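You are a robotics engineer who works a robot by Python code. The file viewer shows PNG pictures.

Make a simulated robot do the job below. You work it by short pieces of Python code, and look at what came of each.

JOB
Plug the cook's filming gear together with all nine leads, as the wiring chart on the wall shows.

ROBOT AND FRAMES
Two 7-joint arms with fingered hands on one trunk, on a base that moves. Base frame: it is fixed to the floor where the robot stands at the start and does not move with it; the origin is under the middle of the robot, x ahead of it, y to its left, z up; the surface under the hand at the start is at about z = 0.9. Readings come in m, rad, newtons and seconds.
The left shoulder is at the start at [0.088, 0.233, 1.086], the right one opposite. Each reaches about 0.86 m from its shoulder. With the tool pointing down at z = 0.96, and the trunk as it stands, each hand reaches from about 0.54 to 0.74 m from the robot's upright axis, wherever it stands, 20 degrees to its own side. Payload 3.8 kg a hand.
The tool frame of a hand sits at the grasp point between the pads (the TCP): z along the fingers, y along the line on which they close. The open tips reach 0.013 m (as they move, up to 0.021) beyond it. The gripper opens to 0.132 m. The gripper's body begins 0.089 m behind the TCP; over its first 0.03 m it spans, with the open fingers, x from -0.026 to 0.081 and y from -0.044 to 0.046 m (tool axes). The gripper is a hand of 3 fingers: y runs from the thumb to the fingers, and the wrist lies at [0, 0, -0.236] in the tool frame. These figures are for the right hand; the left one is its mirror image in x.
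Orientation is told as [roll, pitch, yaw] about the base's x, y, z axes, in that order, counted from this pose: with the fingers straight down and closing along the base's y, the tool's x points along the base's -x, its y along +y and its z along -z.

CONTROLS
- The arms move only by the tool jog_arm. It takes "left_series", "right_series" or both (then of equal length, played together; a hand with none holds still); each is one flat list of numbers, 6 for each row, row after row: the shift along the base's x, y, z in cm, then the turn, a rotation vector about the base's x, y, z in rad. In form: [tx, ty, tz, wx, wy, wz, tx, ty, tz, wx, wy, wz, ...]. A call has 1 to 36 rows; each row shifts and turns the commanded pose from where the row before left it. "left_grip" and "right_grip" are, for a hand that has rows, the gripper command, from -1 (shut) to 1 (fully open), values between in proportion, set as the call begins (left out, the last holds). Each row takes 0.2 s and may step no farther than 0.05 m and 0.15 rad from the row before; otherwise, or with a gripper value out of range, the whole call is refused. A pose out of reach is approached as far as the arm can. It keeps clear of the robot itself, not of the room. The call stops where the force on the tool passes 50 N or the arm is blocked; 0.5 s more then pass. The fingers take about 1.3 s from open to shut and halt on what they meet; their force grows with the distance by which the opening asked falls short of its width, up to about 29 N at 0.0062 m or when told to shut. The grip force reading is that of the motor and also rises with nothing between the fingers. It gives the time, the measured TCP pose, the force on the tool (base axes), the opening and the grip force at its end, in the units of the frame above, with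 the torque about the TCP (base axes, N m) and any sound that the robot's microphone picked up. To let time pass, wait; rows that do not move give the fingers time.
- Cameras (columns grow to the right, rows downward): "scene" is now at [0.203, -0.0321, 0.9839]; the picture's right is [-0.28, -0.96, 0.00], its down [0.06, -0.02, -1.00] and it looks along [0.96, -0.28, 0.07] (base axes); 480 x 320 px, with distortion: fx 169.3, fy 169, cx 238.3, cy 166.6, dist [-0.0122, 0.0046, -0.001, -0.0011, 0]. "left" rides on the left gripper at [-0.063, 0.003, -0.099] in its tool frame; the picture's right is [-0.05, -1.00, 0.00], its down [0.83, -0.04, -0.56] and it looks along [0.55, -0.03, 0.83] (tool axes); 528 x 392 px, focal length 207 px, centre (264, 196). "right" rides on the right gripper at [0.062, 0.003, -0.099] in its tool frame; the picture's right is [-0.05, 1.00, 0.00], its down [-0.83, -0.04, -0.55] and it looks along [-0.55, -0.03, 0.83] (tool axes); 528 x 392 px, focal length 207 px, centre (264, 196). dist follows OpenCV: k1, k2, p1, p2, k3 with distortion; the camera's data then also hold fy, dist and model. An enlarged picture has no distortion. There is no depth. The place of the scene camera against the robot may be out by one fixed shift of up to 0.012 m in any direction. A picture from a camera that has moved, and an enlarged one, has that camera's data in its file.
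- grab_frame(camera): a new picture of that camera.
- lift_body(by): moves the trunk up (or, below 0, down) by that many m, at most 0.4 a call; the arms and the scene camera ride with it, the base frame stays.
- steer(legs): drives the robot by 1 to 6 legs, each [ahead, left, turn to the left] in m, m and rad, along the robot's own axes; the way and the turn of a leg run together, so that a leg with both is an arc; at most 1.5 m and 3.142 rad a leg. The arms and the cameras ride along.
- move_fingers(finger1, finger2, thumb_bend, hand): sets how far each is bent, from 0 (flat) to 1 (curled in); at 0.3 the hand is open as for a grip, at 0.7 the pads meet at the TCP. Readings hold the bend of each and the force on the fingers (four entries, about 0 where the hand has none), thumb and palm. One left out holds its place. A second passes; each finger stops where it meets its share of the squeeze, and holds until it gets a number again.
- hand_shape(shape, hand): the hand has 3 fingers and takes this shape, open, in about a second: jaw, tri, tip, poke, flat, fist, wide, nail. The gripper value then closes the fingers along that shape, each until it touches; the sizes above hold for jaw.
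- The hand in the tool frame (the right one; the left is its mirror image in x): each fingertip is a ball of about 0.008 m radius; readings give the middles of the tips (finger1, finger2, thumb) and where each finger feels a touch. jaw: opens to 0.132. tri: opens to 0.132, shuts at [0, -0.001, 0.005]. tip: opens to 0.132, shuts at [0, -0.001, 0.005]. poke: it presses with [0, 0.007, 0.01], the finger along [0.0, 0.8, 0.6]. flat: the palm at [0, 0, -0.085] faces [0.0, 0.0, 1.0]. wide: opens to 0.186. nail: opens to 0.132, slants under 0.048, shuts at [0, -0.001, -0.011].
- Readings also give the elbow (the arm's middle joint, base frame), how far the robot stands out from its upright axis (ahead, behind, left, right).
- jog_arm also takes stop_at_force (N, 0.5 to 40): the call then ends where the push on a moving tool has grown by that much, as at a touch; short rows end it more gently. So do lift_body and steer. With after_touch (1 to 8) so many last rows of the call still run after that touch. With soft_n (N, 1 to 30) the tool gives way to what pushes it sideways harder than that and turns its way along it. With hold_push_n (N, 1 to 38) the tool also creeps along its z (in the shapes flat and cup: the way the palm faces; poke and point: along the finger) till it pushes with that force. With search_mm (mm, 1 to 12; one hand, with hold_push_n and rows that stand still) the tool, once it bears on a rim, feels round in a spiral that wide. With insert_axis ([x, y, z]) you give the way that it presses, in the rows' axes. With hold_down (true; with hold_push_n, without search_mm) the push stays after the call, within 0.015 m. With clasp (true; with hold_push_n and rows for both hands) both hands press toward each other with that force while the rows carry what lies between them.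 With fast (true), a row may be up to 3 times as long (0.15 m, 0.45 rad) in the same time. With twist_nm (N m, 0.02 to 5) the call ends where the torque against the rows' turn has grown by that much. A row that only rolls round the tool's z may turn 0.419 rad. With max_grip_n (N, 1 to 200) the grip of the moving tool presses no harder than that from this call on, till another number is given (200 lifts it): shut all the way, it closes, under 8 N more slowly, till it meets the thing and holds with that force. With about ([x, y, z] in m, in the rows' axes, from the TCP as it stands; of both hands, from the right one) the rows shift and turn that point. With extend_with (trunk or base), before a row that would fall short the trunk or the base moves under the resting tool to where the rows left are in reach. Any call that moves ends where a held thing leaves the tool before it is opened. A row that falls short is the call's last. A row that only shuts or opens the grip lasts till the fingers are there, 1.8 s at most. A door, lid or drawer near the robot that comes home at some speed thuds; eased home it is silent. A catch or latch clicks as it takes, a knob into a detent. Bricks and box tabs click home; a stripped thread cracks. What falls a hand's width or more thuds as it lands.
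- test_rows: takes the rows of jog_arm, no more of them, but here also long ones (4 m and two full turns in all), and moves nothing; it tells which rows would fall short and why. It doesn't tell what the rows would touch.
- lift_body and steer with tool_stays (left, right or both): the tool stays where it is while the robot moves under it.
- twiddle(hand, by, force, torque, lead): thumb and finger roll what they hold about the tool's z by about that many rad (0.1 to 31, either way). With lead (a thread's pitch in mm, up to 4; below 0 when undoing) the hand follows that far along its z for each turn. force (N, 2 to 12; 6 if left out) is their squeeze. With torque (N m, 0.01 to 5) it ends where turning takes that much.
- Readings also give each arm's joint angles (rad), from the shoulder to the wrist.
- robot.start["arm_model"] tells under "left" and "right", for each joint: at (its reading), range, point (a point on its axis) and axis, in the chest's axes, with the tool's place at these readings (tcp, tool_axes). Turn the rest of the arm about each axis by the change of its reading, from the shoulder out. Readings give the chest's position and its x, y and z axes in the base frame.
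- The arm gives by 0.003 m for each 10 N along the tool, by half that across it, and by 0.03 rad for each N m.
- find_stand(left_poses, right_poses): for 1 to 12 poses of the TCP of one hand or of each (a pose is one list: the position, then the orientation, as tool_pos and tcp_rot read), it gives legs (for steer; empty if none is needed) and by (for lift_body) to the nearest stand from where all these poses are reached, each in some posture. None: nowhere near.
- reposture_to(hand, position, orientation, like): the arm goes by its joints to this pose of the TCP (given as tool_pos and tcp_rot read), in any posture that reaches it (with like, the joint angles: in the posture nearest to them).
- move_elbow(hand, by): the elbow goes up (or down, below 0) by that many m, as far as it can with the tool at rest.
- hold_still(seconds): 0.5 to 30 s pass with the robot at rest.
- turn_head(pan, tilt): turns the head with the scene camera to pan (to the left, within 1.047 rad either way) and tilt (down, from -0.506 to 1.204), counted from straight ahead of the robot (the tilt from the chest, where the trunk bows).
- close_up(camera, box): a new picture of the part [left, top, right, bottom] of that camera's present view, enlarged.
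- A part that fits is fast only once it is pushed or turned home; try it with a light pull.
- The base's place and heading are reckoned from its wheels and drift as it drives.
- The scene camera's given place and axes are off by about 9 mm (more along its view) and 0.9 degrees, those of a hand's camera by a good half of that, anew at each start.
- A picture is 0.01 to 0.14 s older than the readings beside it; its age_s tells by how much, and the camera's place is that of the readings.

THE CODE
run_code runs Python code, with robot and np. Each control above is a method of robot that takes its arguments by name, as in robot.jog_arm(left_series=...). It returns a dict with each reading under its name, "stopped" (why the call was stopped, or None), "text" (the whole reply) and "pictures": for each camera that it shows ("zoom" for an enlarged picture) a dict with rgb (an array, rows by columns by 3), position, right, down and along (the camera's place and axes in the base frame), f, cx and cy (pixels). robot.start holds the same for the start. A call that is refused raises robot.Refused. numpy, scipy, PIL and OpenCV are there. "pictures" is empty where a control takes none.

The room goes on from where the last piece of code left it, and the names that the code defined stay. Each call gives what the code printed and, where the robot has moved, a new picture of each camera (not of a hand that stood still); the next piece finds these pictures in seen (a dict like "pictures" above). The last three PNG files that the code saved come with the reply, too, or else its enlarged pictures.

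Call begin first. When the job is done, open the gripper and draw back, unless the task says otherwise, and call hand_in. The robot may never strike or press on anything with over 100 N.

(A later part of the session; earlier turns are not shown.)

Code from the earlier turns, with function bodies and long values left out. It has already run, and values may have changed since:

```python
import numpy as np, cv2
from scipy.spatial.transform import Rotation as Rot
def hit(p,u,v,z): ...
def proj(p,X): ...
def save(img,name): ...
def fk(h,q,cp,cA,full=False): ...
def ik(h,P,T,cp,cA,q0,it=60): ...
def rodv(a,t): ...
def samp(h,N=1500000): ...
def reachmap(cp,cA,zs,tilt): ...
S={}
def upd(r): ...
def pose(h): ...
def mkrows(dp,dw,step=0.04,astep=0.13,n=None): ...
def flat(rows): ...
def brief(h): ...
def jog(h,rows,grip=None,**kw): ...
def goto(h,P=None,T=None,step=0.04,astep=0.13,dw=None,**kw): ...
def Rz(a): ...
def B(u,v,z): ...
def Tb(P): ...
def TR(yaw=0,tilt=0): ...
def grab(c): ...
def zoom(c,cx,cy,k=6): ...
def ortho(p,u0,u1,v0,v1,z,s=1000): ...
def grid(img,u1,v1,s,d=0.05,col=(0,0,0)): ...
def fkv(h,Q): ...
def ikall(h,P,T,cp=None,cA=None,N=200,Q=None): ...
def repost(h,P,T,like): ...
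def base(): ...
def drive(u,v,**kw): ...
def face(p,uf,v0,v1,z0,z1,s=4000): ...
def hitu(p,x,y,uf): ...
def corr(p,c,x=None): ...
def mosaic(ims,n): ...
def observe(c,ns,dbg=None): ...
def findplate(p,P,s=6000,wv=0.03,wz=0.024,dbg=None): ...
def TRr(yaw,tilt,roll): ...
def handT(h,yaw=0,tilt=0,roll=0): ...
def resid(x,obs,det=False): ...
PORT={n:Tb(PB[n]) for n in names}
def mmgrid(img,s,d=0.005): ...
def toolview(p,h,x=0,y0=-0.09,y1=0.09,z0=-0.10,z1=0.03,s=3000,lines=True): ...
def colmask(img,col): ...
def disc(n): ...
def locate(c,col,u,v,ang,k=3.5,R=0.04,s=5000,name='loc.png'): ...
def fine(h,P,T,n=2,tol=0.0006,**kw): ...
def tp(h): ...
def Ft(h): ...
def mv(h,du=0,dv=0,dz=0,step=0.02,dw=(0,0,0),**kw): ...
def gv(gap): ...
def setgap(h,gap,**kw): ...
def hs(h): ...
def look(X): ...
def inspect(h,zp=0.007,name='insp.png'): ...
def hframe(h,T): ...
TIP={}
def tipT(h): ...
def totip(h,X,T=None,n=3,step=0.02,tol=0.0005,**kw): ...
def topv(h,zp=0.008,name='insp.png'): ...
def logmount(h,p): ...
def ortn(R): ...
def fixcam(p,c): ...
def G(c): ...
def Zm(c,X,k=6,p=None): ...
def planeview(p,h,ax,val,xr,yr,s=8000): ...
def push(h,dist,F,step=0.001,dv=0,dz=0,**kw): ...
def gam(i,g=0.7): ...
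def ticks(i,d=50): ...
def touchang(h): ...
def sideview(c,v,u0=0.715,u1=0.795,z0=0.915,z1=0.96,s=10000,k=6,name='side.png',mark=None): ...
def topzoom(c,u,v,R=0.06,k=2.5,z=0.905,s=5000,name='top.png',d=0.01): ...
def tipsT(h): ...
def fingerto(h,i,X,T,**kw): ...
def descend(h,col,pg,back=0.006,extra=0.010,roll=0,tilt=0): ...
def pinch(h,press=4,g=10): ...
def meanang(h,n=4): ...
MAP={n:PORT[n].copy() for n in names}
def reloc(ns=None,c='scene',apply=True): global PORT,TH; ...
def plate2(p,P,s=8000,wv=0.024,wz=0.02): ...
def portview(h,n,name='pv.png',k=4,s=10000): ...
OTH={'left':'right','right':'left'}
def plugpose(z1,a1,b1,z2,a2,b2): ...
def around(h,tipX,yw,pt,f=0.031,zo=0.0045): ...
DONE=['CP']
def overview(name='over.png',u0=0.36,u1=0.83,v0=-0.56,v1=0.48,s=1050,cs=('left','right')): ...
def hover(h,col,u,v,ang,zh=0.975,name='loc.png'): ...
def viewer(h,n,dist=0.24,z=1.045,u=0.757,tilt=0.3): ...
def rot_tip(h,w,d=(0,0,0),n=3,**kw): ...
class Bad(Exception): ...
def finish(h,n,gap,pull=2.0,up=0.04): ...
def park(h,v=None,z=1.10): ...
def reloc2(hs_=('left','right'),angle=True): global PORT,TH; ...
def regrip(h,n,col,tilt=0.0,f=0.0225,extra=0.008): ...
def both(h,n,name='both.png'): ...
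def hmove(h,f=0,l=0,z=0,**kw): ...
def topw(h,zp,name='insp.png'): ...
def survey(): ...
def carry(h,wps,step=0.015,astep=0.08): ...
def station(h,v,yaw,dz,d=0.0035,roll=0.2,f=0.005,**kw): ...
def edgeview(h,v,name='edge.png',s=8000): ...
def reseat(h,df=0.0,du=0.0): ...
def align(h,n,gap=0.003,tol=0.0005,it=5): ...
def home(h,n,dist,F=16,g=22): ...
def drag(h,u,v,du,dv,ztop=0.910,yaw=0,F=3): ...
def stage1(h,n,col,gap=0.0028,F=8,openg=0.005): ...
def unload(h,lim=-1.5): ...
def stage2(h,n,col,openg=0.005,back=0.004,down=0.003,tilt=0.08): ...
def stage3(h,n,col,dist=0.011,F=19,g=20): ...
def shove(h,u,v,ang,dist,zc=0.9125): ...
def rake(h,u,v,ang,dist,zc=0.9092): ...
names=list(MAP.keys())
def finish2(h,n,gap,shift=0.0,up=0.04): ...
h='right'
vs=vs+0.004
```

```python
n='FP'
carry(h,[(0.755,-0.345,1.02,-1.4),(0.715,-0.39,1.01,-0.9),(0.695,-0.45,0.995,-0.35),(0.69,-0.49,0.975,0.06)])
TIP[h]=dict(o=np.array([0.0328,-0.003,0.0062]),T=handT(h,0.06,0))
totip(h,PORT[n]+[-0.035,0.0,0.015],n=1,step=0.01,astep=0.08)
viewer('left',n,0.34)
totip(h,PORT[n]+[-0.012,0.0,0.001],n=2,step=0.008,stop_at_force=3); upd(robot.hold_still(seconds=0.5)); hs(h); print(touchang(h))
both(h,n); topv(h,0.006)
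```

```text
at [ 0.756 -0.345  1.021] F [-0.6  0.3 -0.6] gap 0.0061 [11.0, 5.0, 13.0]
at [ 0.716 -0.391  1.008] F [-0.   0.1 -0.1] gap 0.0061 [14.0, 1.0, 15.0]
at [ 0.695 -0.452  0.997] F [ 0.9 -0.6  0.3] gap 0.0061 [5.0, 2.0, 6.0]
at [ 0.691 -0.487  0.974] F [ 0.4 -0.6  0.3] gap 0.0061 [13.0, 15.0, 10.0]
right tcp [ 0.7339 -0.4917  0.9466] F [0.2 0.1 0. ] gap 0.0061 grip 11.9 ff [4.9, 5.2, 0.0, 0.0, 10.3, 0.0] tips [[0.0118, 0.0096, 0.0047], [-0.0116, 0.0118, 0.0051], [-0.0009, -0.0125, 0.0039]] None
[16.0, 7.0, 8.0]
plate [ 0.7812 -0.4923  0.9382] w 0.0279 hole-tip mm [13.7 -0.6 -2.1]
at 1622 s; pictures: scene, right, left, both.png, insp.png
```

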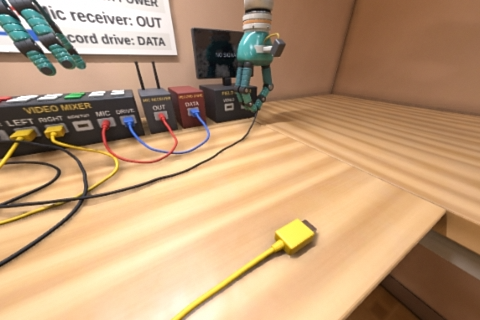

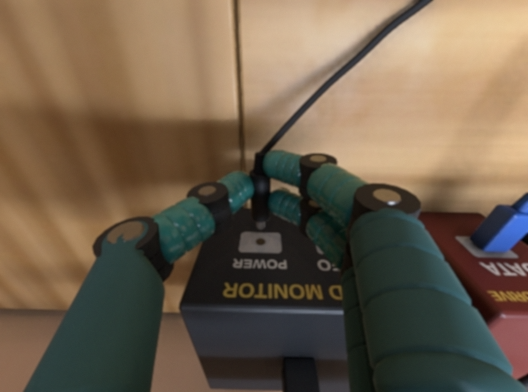

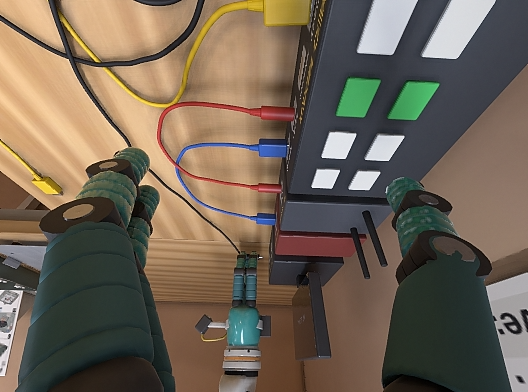

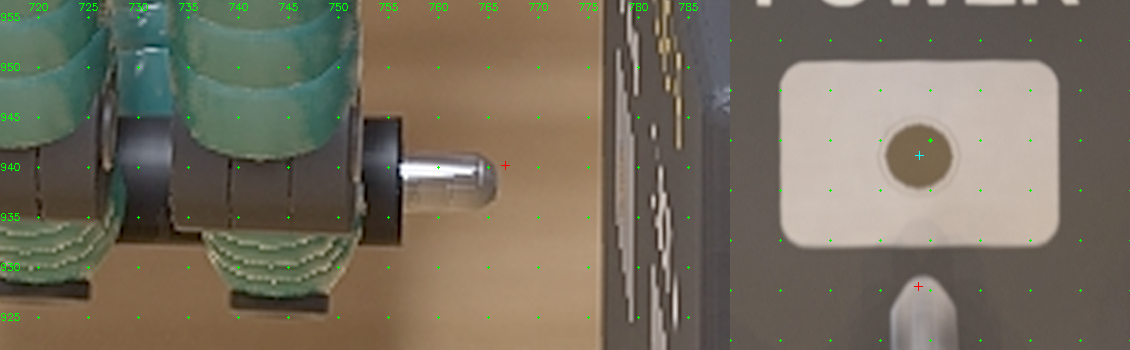

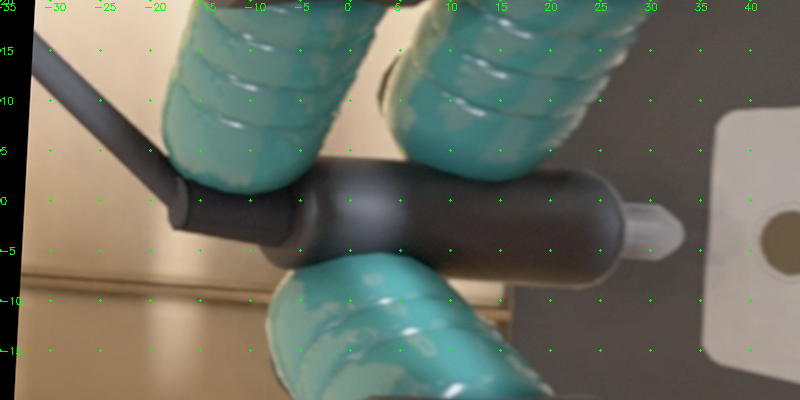

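```python
PORT[n]=np.array([0.7793,-0.4923,0.9402]); TIP[h]['o']=np.array([0.0328,-0.0033,0.0062])
totip(h,PORT[n]+[-0.006,0,0.0],n=1,step=0.004,stop_at_force=3)
align(h,n,0.003); hs(h)
print(home(h,n,0.017,F=15,g=18))
```

```text
plate [ 0.7793 -0.4922  0.941 ] w 0.0271 hole-tip mm [ 4.4 -0.   0.2]
right tcp [ 0.7423 -0.4911  0.9461] F [0.2 0.4 0.3] gap 0.0061 grip 12.1 ff [4.9, 5.3, 0.1, 0.0, 10.2, 0.0] tips [[0.0118, 0.0096, 0.0047], [-0.0116, 0.0118, 0.0051], [-0.0009, -0.0125, 0.0039]] None
plate [ 0.7793 -0.4922  0.941 ] w 0.0271 hole-tip mm [ 4.4 -0.   0.2]
moved [11.2  0.4  1.2] F [-11.7   1.2  -0.2] gap 0.0057  []
[-11.0, 16.0, 13.0]
right tcp [ 0.7534 -0.4908  0.9473] F [-11.7   1.2  -0.2] gap 0.0057 grip 17.5 ff [10.7, 8.4, 0.1, 0.0, 16.6, 0.1] tips [[0.0128, 0.0087, 0.0055], [-0.0122, 0.0098, 0.0051], [-0.0009, -0.0125, 0.0039]] None
plate [ 0.7793 -0.4917  0.9399] w 0.0272 hole-tip mm [-6.4 -0.2 -1.1]
None
at 1627 s; pictures: scene, right, both.png
```

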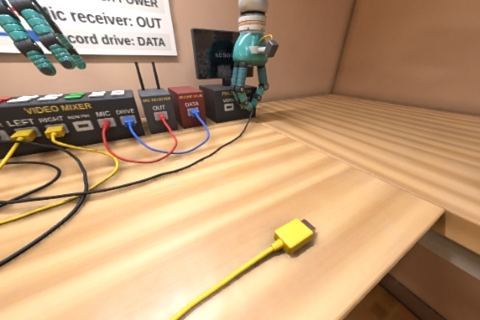

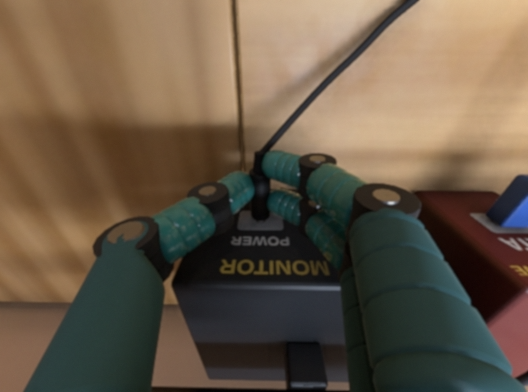

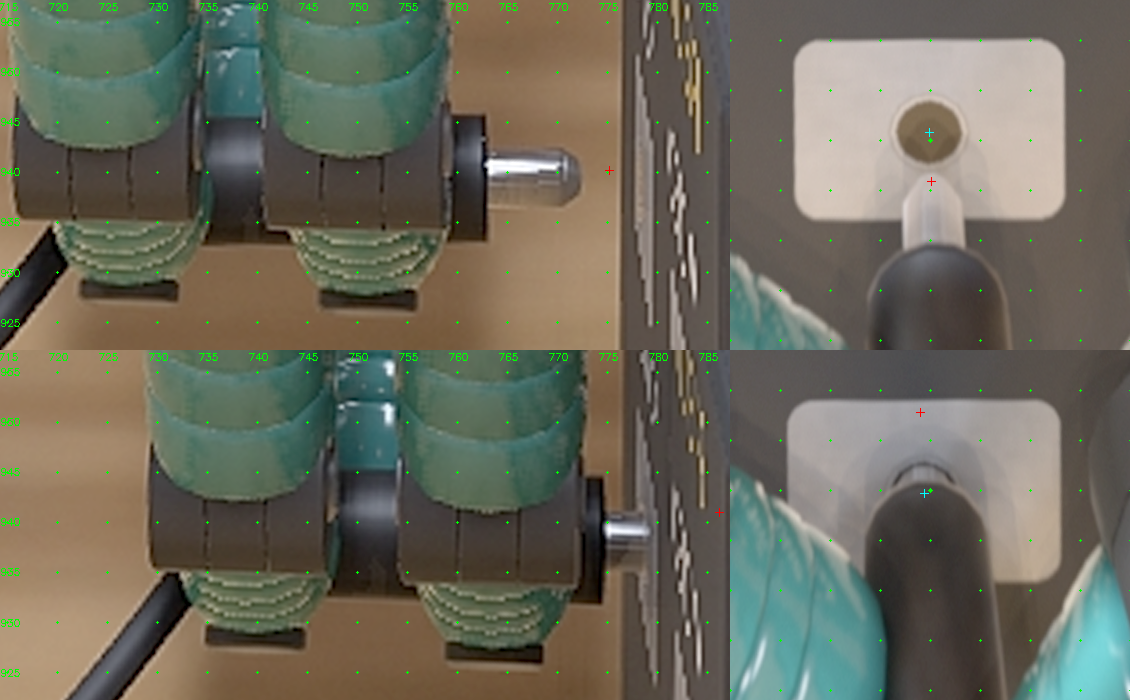

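```python
r=push(h,0.006,8,dz=-0.0008); hs(h); print(touchang(h)); both(h,n)
```

```text
moved [ 5.3  0.7 -0.9] F [-6.7 -0.6 -0.2] gap 0.0057 stopped in row 7 (right hand): the force on the tool changed ['heard: snap']
right tcp [ 0.7587 -0.4901  0.9464] F [-6.7 -0.6 -0.2] gap 0.0057 grip 17.9 ff [9.4, 8.5, 0.0, 0.0, 16.6, 0.1] tips [[0.0128, 0.0087, 0.0055], [-0.0122, 0.0098, 0.0051], [-0.0009, -0.0125, 0.0039]] stopped in row 7 (right hand): the force on the tool changed by as much as was asked; the commanded pose now lies on the row's line, as far along as the tool got
[1.0, 15.0, 8.0]
plate [ 0.7793 -0.4924  0.9407] w 0.0266 hole-tip mm [-11.5  -0.3   0.9]
at 1629 s; pictures: scene, right, both.png
```

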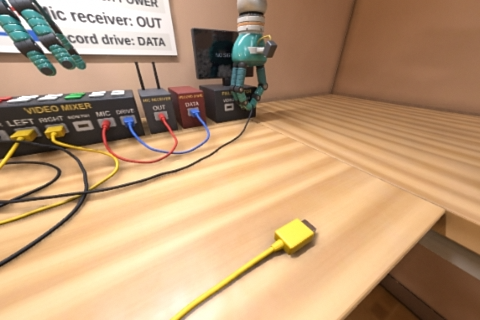

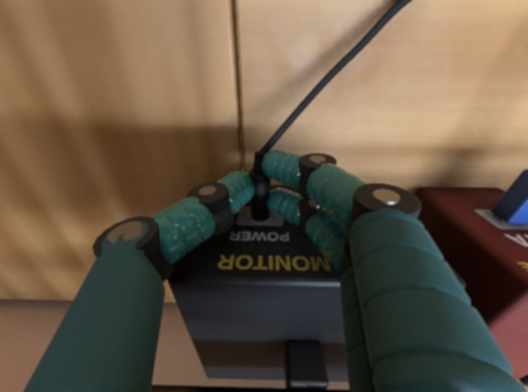

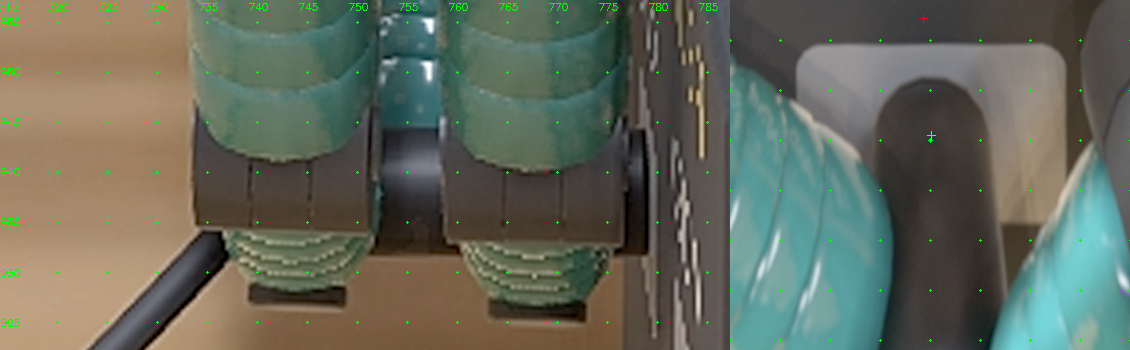

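```python
finish2(h,n,0.022)
ims=[]
z=Zm('right',B(*PORT['FV']),4); r=plate2(z,PORT['FV']+[-0.002,0,0]); print(r); print(DONE)
```

```text
-4.9  -0.8  -0.7  0.5  3.5  [ 3.5 -0.  -2.5]
right tcp [ 0.7555 -0.4908  0.9486] F [-0.3 -0.3  0.6] gap 0.023 grip 0.0 ff [0.0, 0.0, 0.0, 0.0, 0.1, 0.0] tips [[0.0121, 0.0195, 0.0043], [-0.0125, 0.0203, 0.0051], [0.0002, -0.0203, 0.0038]] None
[[0.0118, 0.0039, 0.006], [-0.0109, 0.0044, 0.0061], [0.0005, -0.0058, 0.0049]]
plate [ 0.7793 -0.4925  0.9425] w 0.0271 hole-tip mm [ -6.7  -0.2 -44.2]
None
['CP', 'H3', 'CV', 'MR', 'WP', 'H1', 'MD', 'DATA', 'OUT', 'MMIC', 'ML', 'WV', 'H2', 'MP', 'H4', 'FP']
at 1638 s; pictures: scene, right, both.png
```

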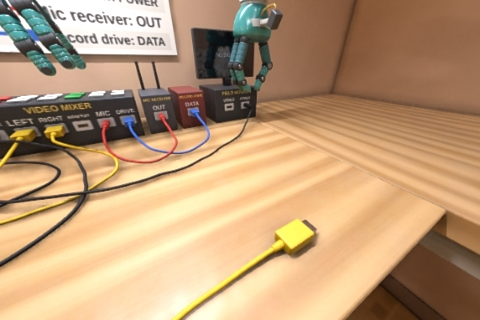

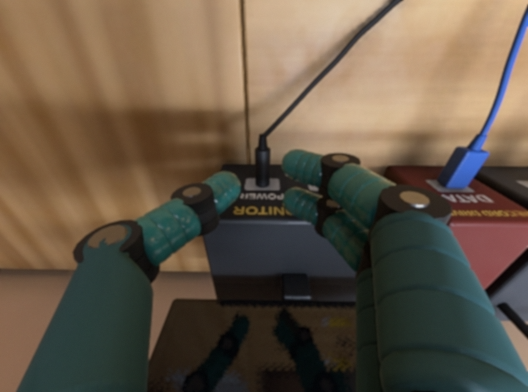

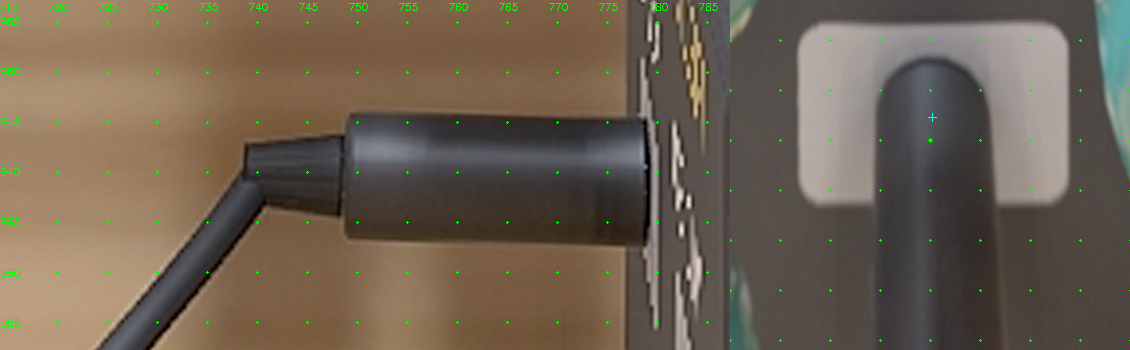

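```python
goto('left',B(0.68,-0.05,1.09),handT('left',-0.7)); park('left'); park('right')
h='right'
drive(0.09,-0.13)
goto(h,B(0.50,-0.36,1.05),handT(h,-0.8))
p,t=pose(h); T=handT(h,-np.pi/2)
rows=mkrows(B(0.412,-0.325,1.0)-p,Rot.from_matrix(T@t.T).as_rotvec(),0.04,0.13)+mkrows([0,0,-0.086],[0,0,0],0.03)
tx=robot.test_rows(right_series=flat(rows))['text']; print(tx)
if tx.startswith('every row'): pg=hover(h,'yellow',0.413,-0.335,-np.pi/2)
```

```text
base [ 0.0885 -0.1282 -0.0009] None
every row is in reach
right fingertips at the last pose, as now bent (base frame): [[0.377, -0.44, 0.909], [0.37, -0.463, 0.909], [0.232, -0.408, 0.91]]
plug [ 0.418  -0.3232 -1.5385] size 0.0349 0.0223
at 1651 s; pictures: scene, right, left, loc.png
```

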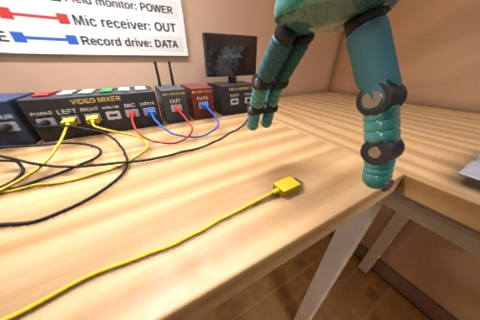

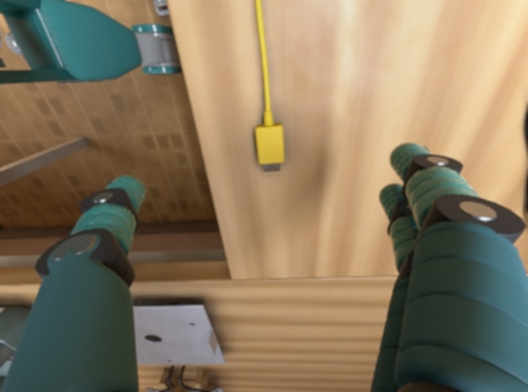

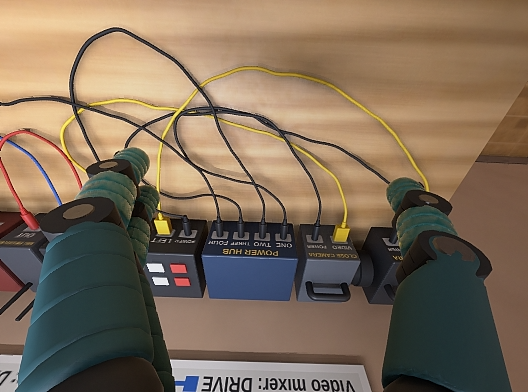

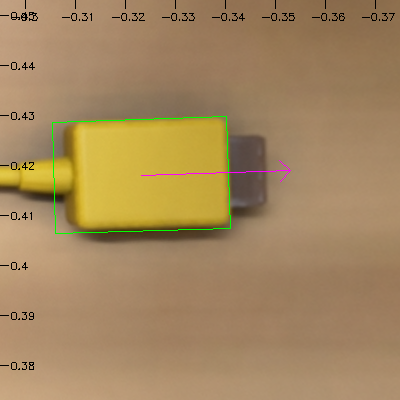

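```python
descend(h,'yellow',pg,back=0.0035,extra=0.008)
if tp(h)[2]>0.917: raise Bad('high')
a=topv(h,0.008)
pinch(h,3,12); mv(h,dz=0.03,step=0.008); jog(h,[[0]*6],grip=-1,max_grip_n=16); print(meanang(h,3)); hs(h)
b=topv(h,0.0085); save(np.vstack([a,b]),'insp.png')
```

```text
touch z 0.9153999999999999 True err [-0.0009  0.0008]
right tcp [ 0.4185 -0.3188  0.9154] F [1.  0.3 0.1] gap 0.0296 grip 0.0 ff [0.6, 0.0, 0.1, 0.0, 0.0, 0.0] tips [[0.0118, 0.0235, 0.0045], [-0.0118, 0.0213, 0.0054], [-0.0001, -0.0238, 0.0039]] stopped in row 10 (right hand): the force on the tool changed by as much as was asked; the commanded pose now lies on the row's line, as far along as the tool got
pressed [ 0.419  -0.3188  0.915 ] [ 0.4 -0.3  2.3]
right tcp [ 0.4186 -0.3187  0.9145] F [ 1.2 -0.5  3.3] gap 0.0185 grip 12.2 ff [7.1, 5.4, 0.1, 0.0, 9.6, 0.1] tips [[0.0129, 0.0177, 0.0048], [-0.0124, 0.0169, 0.0051], [0.0001, -0.016, 0.0038]] None
[28.0, 13.0, -3.0]
[ 3. -2.  3.]
right tcp [ 0.4189 -0.32    0.9449] F [0.5 0.8 0. ] gap 0.0169 grip 16.1 ff [7.5, 7.5, 0.0, 0.1, 15.0, 0.1] tips [[0.0129, 0.0177, 0.0048], [-0.0118, 0.0152, 0.0054], [0.0001, -0.016, 0.0038]] None
at 1665 s; pictures: scene, right, insp.png
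```

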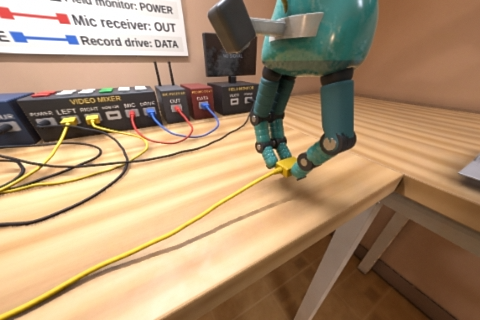

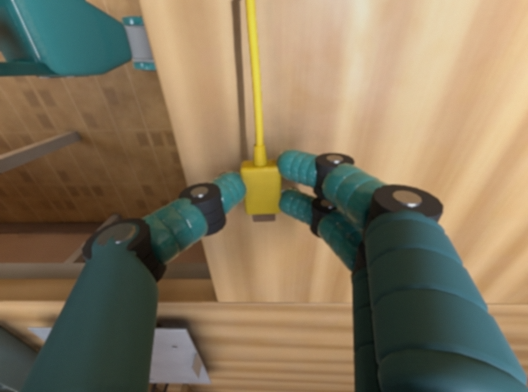

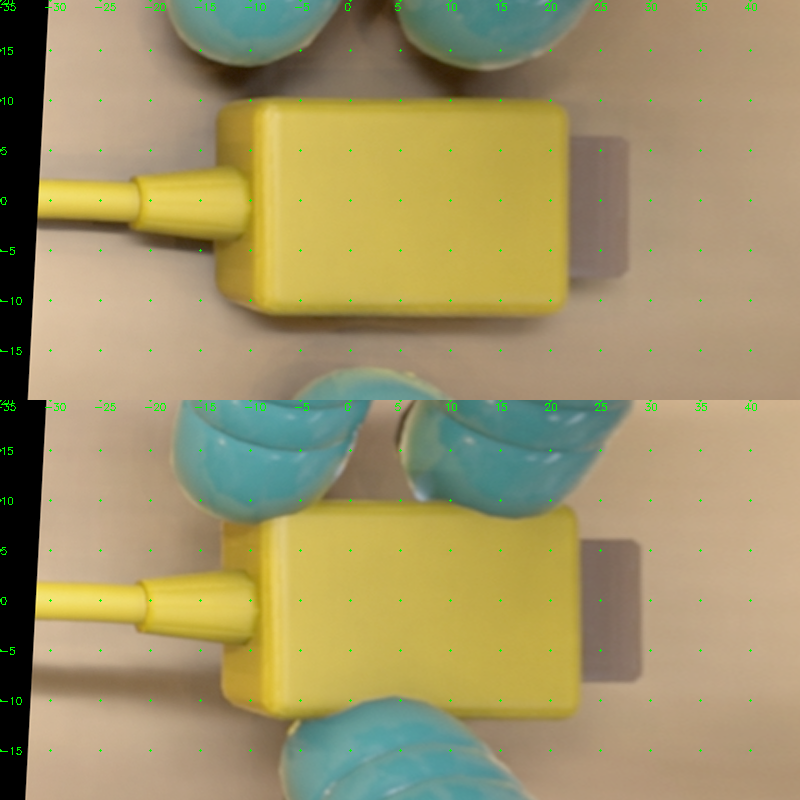

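```python
TIP[h]=dict(o=np.array([0.0273,-0.001,0.0087]),T=handT(h,0,0))
carry(h,[(0.46,-0.335,0.975,-1.4),(0.54,-0.37,0.98,-1.1),(0.60,-0.39,0.985,-0.7)],step=0.012)
drive(0.15,-0.17); hs(h)
goto('left',B(0.58,0.12,1.16),handT('left',0,-0.3)); upd(robot.hold_still(seconds=0.5))
overview(u0=0.35,u1=0.8,v0=-0.3,v1=0.48,s=1200,cs=('left',))
```

```text
at [ 0.459 -0.335  0.975] F [0.1 0.4 0.7] gap 0.0169 [2.0, -15.0, 3.0]
at [ 0.541 -0.369  0.979] F [ 0.2  0.4 -0.4] gap 0.0169 [5.0, 1.0, -2.0]
at [ 0.599 -0.391  0.985] F [0.  0.9 0.1] gap 0.0169 [0.0, -16.0, -1.0]
base [ 0.1499 -0.1694  0.0021] None
right tcp [ 0.6626 -0.4308  0.9863] F [ 0.1  1.  -0.9] gap 0.0169 grip 15.4 ff [7.5, 7.6, 0.0, 0.0, 15.1, 0.1] tips [[0.0129, 0.0177, 0.0048], [-0.0118, 0.0152, 0.0054], [0.0001, -0.016, 0.0038]] None
at 1673 s; pictures: scene, right, left, over.png
```

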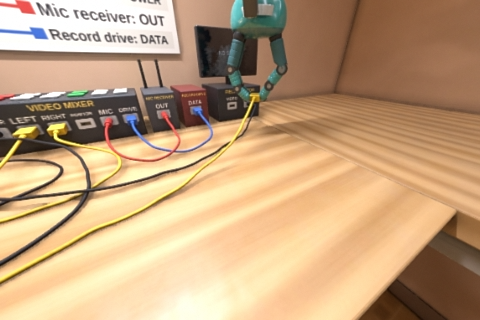

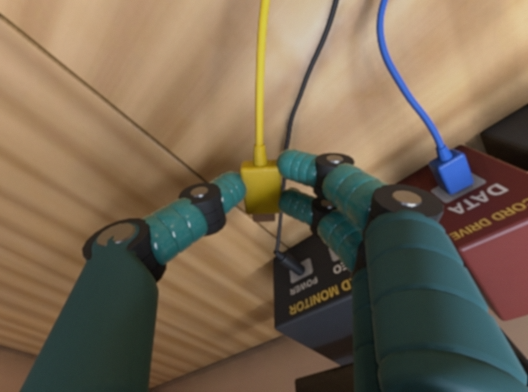

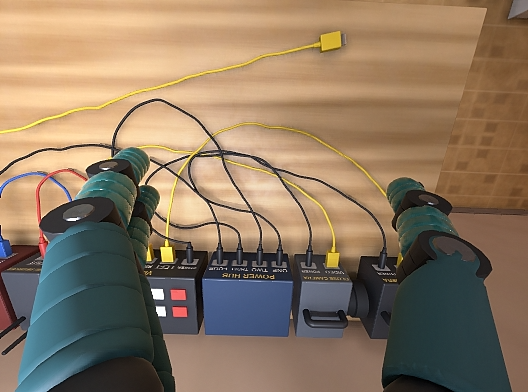

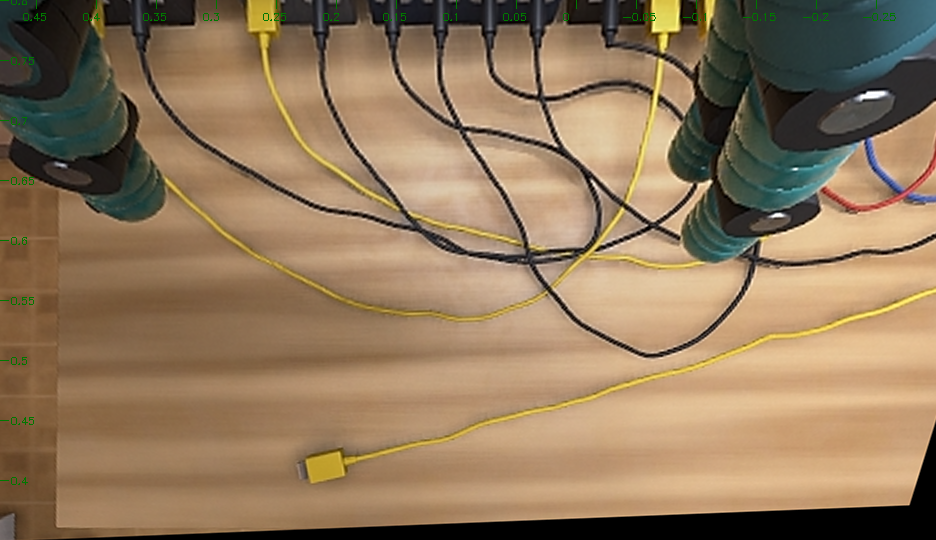

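```python
n='FV'
PORT[n]=np.array([0.7793,-0.442,0.9402])
carry(h,[(0.685,-0.438,0.98,-0.3),(0.70,-0.44,0.972,0)],step=0.012)
totip(h,PORT[n]+[-0.03,0,0.012],n=1,step=0.01,astep=0.08)
viewer('left',n,0.31)
totip(h,PORT[n]+[-0.015,0,0.001],n=2,step=0.008,stop_at_force=3); upd(robot.hold_still(seconds=0.5)); hs(h)
both(h,n); topv(h,0.0085)
```

```text
at [ 0.685 -0.438  0.981] F [-0.1  0.9 -0.5] gap 0.0169 [-2.0, -6.0, -8.0]
at [ 0.699 -0.442  0.971] F [-0.1  0.4 -0.2] gap 0.0169 [1.0, -11.0, 6.0]
right tcp [ 0.7374 -0.4417  0.9494] F [0.5 0.9 0.1] gap 0.0169 grip 16.2 ff [7.6, 7.5, 0.0, 0.0, 14.9, 0.1] tips [[0.0129, 0.0177, 0.0048], [-0.0118, 0.0152, 0.0054], [0.0001, -0.016, 0.0038]] None
plate [ 0.7793 -0.44    0.9426] w 0.0269 hole-tip mm [14.9  2.9  1.6]
at 1684 s; pictures: scene, right, left, both.png, insp.png
```

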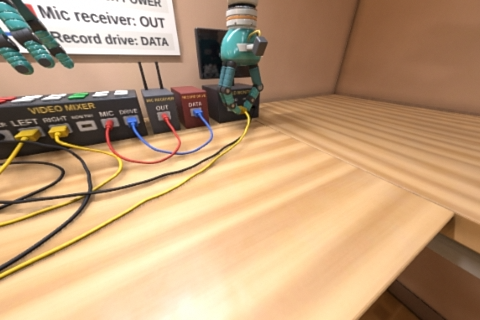

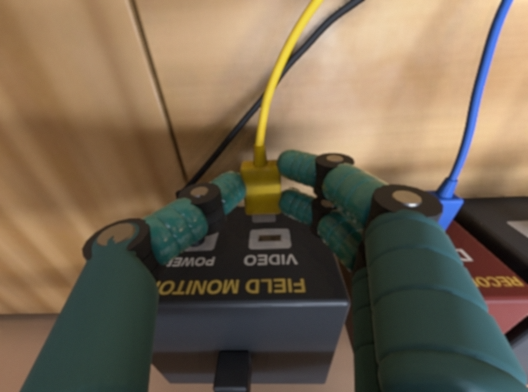

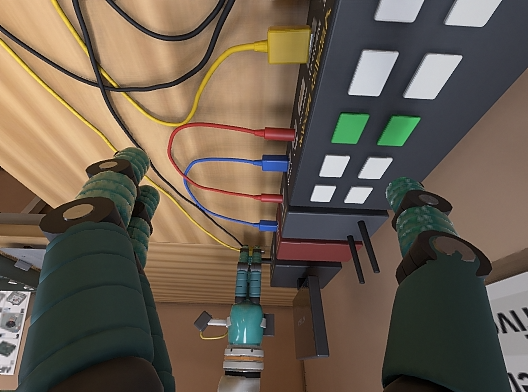

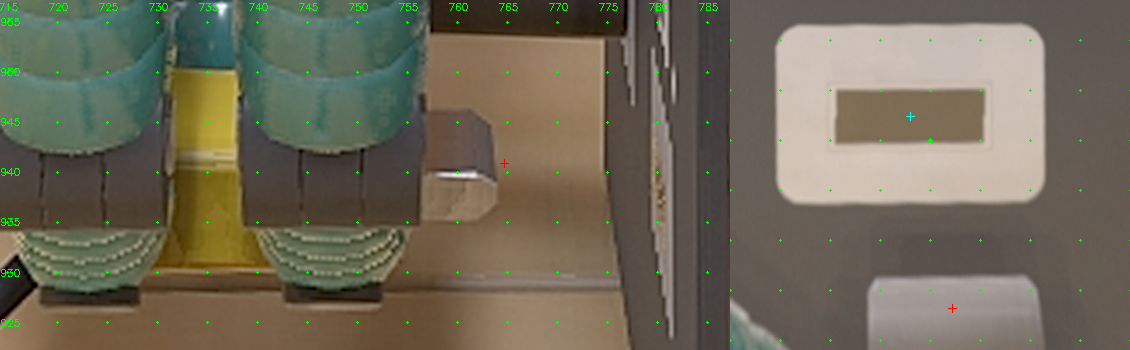

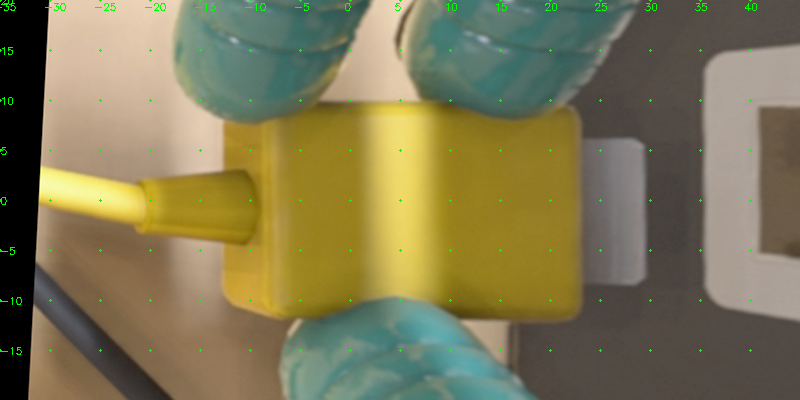

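```python
PORT[n]=np.array([0.7808,-0.440,0.9406]); TIP[h]['o']=np.array([0.0273,-0.0011,0.0087])
totip(h,PORT[n]+[-0.006,0,0.0],n=2,step=0.004,stop_at_force=3)
stage1(h,n,'yellow')
```

```text
plate [ 0.7808 -0.4404  0.9394] w 0.0276 hole-tip mm [ 6.3 -0.5 -1.8]
plate [ 0.7808 -0.4397  0.9388] w 0.0276 hole-tip mm [ 3.  -0.  -0.6]
plate [ 0.7808 -0.4397  0.9388] w 0.0276 hole-tip mm [ 3.  -0.  -0.6]
moved [ 7.1 -0.4 -1. ] F [-4.2 -1.3  1. ] gap 0.0168 stopped in row 11 (right hand): the force on the tool change []
plate [ 0.7808 -0.4406  0.9401] w 0.0271 hole-tip mm [-3.7 -0.3  1. ]
right tcp [ 0.7578 -0.4388  0.9472] F [-4.2 -1.3  1. ] gap 0.0168 grip 16.1 ff [7.7, 7.6, 0.1, 0.0, 15.4, 0.0] tips [[0.0129, 0.0177, 0.0048], [-0.0118, 0.0152, 0.0054], [0.0001, -0.016, 0.0038]] stopped in row 11 (right hand): the force on the tool changed by as much as was asked; the commanded pose now lies on the row's line, as far along as the tool got
at 1690 s; pictures: scene, right, both.png
```

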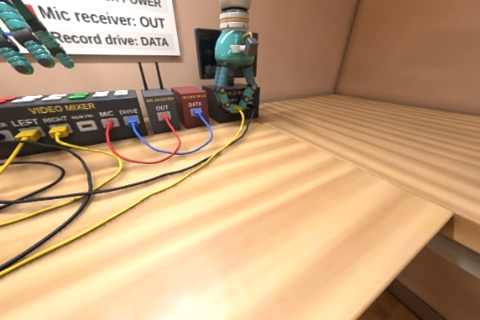

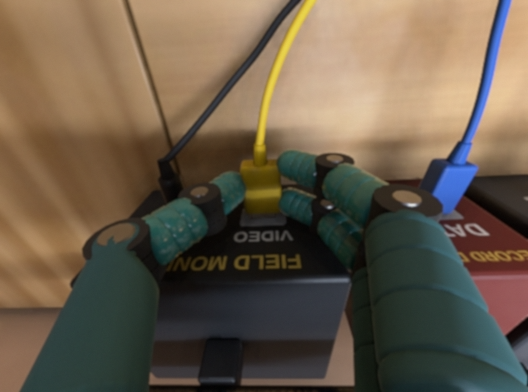

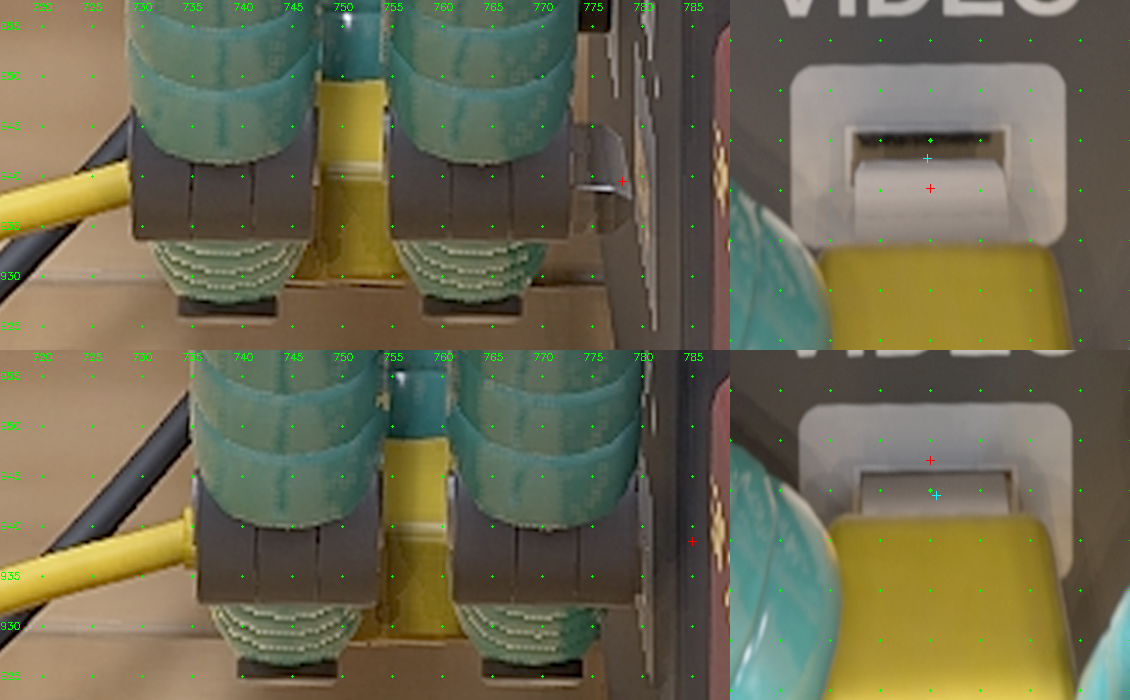

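```python
stage2(h,n,'yellow',openg=0.005,back=0.0035,down=0.0025,tilt=0.08)
```

```text
unloaded [-0.4 -1.2  0. ]
right tcp [ 0.756  -0.4373  0.9477] F [ 0.2  0.6 -0.1] gap 0.0266 grip 0.1 ff [0.0, 0.0, 0.0, 0.0, 0.0, 0.0] tips [[0.0116, 0.0199, 0.0046], [-0.0121, 0.0195, 0.0049], [0.0002, -0.0207, 0.0035]] None
right tcp [ 0.7544 -0.4368  0.9448] F [ 0.5 -0.3 -0.5] gap 0.0266 grip 0.1 ff [0.0, 0.0, 0.0, 0.0, 0.0, 0.0] tips [[0.0116, 0.0199, 0.0046], [-0.0121, 0.0195, 0.0049], [0.0002, -0.0207, 0.0035]] None
plate [ 0.7808 -0.4405  0.9401] w 0.0274 hole-tip mm [-0.6 -2.1  1.2]
at 1693 s; pictures: scene, right, both.png, insp.png
```

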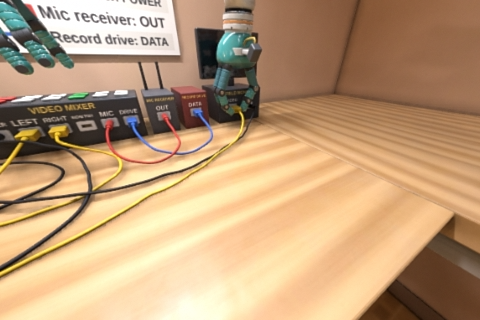

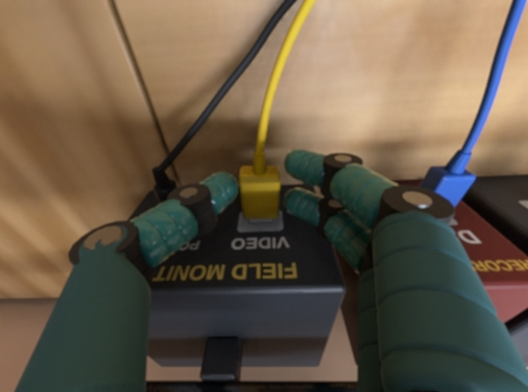

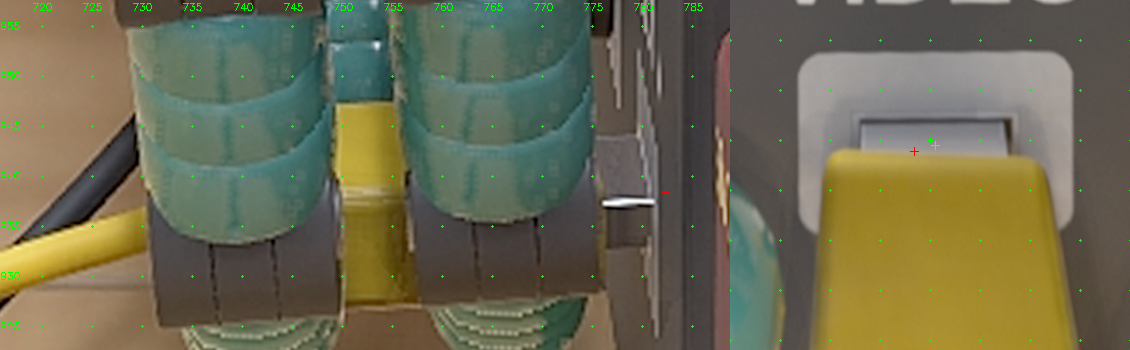

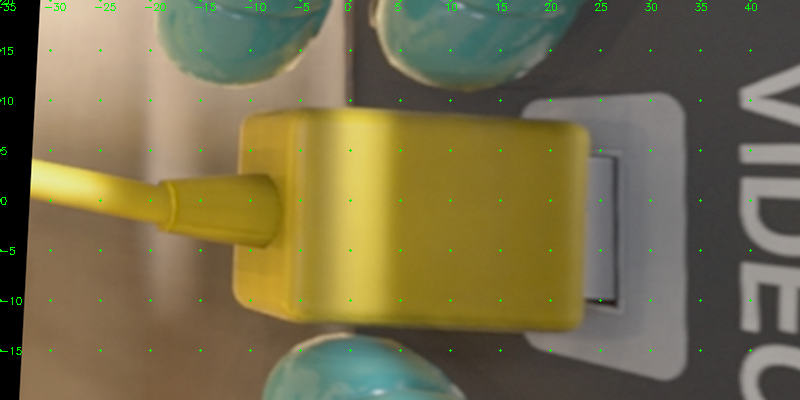

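```python
mv(h,-0.0005,-0.001,0)
jog(h,[[0]*6],grip=-1,max_grip_n=20); hs(h)
TIP[h]['o']=np.array([0.027,-0.002,0.006]); rot_tip(h,(0,0.03,0.02),stop_at_force=4); hs(h)
stage3(h,n,'yellow'); finish2(h,n,0.028)
```

```text
right tcp [ 0.7537 -0.4387  0.9448] F [-2.7  0.7 -0.6] gap 0.0186 grip 19.7 ff [8.1, 8.5, 0.0, 0.0, 16.1, 0.0] tips [[0.0121, 0.0162, 0.0047], [-0.0123, 0.0168, 0.0048], [0.0003, -0.0158, 0.0031]] None
right tcp [ 0.7528 -0.4396  0.9473] F [-0.4  0.8 -1.2] gap 0.0186 grip 20.4 ff [8.4, 8.7, 0.0, 0.0, 16.5, 0.0] tips [[0.0121, 0.0162, 0.0047], [-0.0123, 0.0168, 0.0048], [0.0003, -0.0158, 0.0031]] None
right tcp [ 0.7528 -0.4396  0.9473] F [ 1.3  1.1 -1. ] gap 0.0186 grip 19.8 ff [8.4, 8.5, 0.1, 0.0, 16.5, 0.1] tips [[0.0121, 0.0162, 0.0047], [-0.0123, 0.0168, 0.0048], [0.0003, -0.0158, 0.0031]] None
moved [ 7.5  0.  -2.2] F [-12.3   1.6  -0.6] gap 0.0186  ['heard: snap']
right tcp [ 0.7603 -0.4396  0.9451] F [-12.3   1.6  -0.6] gap 0.0186 grip 19.9 ff [11.3, 8.8, 0.0, 0.1, 17.1, 0.1] tips [[0.0121, 0.0162, 0.0047], [-0.0123, 0.0168, 0.0048], [0.0003, -0.0158, 0.0031]] None
-8.4  -5.2  -2.3  -2.4  1.3  2.5  [ 2.5  1.2 -0.8]
right tcp [ 0.7569 -0.4416  0.9457] F [ 0.7  0.  -0.1] gap 0.0273 grip 0.1 ff [0.0, 0.0, 0.1, 0.0, 0.1, 0.0] tips [[0.0122, 0.0219, 0.0052], [-0.012, 0.0199, 0.0051], [0.0005, -0.0218, 0.0042]] None
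[[0.0078, 0.0117, 0.0051], [-0.01, 0.0112, 0.0041], [-0.0002, -0.0095, 0.003]]
plate [ 0.7808 -0.4405  0.9385] w 0.0276 hole-tip mm [  0.1   1.6 -46.4]
at 1708 s; pictures: scene, right, both.png
```

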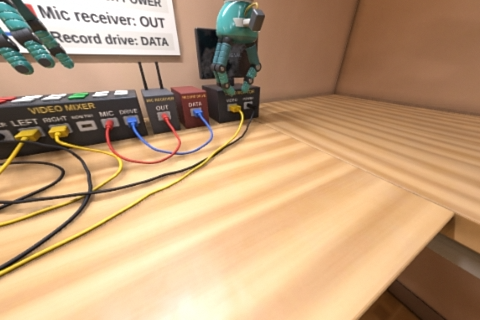

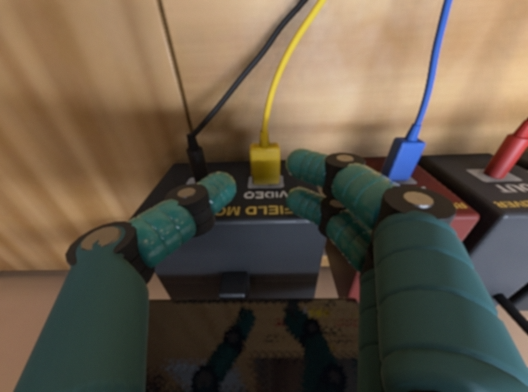

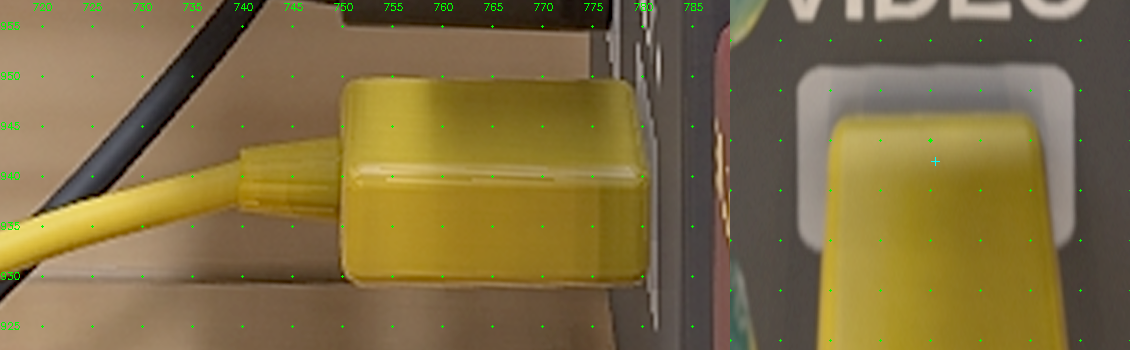

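```python
park('right')
goto('left',B(0.68,-0.08,1.07),handT('left',-0.7)); 
goto('left',B(0.715,-0.105,1.0),handT('left',0)); upd(robot.hold_still(seconds=0.5))
z=Zm('left',B(*PORT['MM']),4); r=plate2(z,PORT['MM']); print(r, PORT['MM'])
if r is not None:
    X=Tb(hit(z,*proj(z,B(*r[0])),0.9405)); print(X)
z=Zm('left',B(0.755,-0.11,0.945),2.0)
img=grid(gam(ortho(z,0.70,0.795,-0.19,-0.03,0.9455,6000)),0.795,-0.03,6000,0.01,(0,255,0)); save(img,'top.png')
```

```text
(array([ 0.7812, -0.1256,  0.9382]), np.float64(0.02775), 0) [ 0.7812 -0.1316  0.9397]
[ 0.7794 -0.1254  0.9405]
at 1715 s; pictures: scene, right, left, top.png
```

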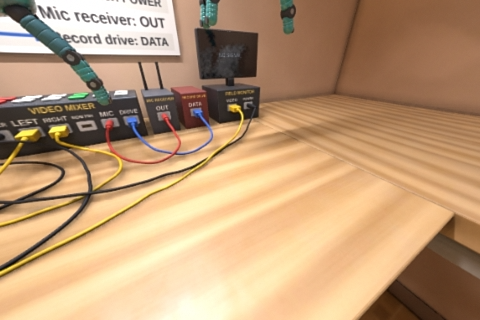

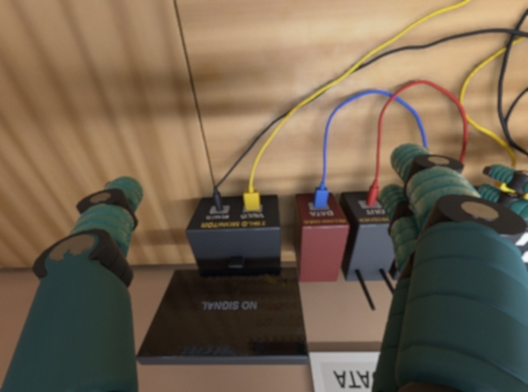

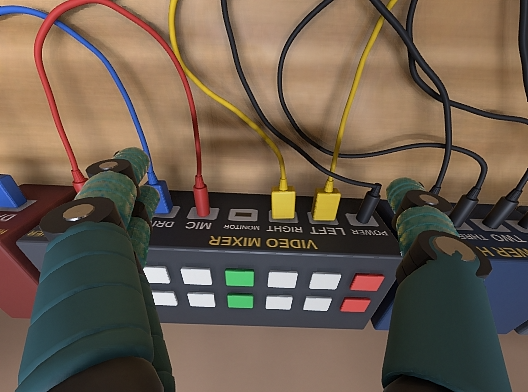

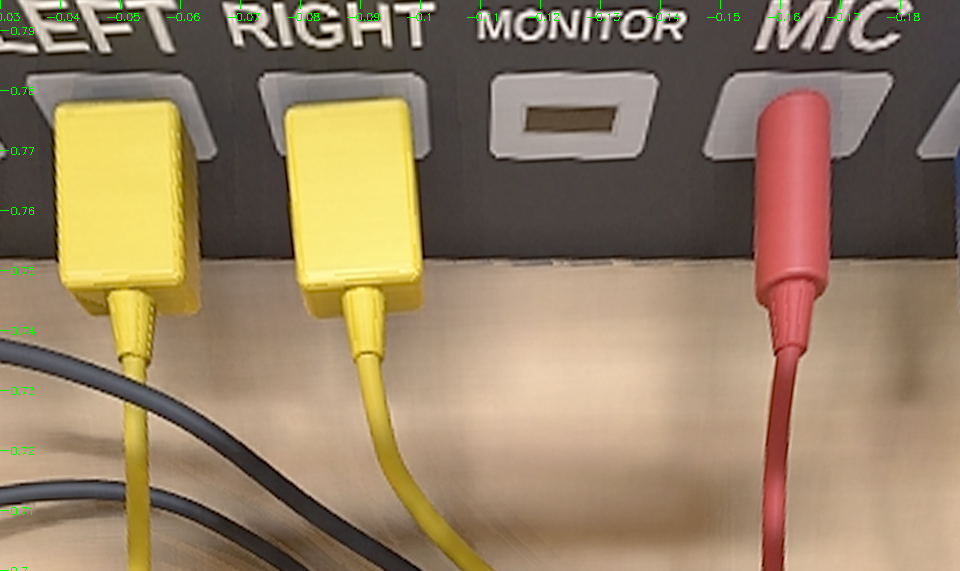

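```python
off=np.array([0.7795,-0.1253,0.9402])-MAP['MM']
for nn in names: PORT[nn]=MAP[nn]+off
h='left'; n='MR'
goto(h,B(0.66,-0.089,1.03),handT(h,np.pi/2))
upd(robot.move_fingers(finger1=0.22,finger2=0.22,thumb_bend=0.3,hand=h)); upd(robot.hold_still(seconds=0.5)); print(S['left_fingertips'])
def ftips(h,X,T,n=2,**kw):
    o=np.mean(S[h+'_fingertips'][:2],0); fine(h,B(*X)-T@o,T,n=n,**kw)
Tp=handT(h,np.pi/2)
ftips(h,[0.737,-0.0895,0.965],Tp,stop_at_force=3); print(tipsT(h))
viewer('right',n,0.26); upd(robot.hold_still(seconds=0.5))
look(B(0.745,-0.0895,0.945)); upd(robot.hold_still(seconds=0.5))
def pview(h,n,name='pv.png'):
    P=PORT[n]; t=tipsT(h)[:2].mean(0)
    b=sideview(OTH[h],P[1],u0=P[0]-0.065,u1=P[0]+0.008,z0=P[2]-0.018,z1=P[2]+0.032,mark=t,name=None)
    z=Zm('scene',B(P[0]-0.035,P[1],P[2]+0.008),6); s=8000
    img=gam(face(z,P[0]-0.034,P[1]-0.035,P[1]+0.035,P[2]-0.02,P[2]+0.04,s))
    save(mosaic([b,img],2),name)
pview(h,n)
```

```text
[[-0.0125, 0.082, 0.0011], [0.0122, 0.0826, 0.0007], [-0.0006, -0.075, 0.0037]]
[[ 0.7383 -0.1     0.966 ]
 [ 0.7388 -0.0753  0.9664]
 [ 0.5813 -0.0888  0.9638]]
at 1729 s; pictures: scene, right, left, pv.png
```

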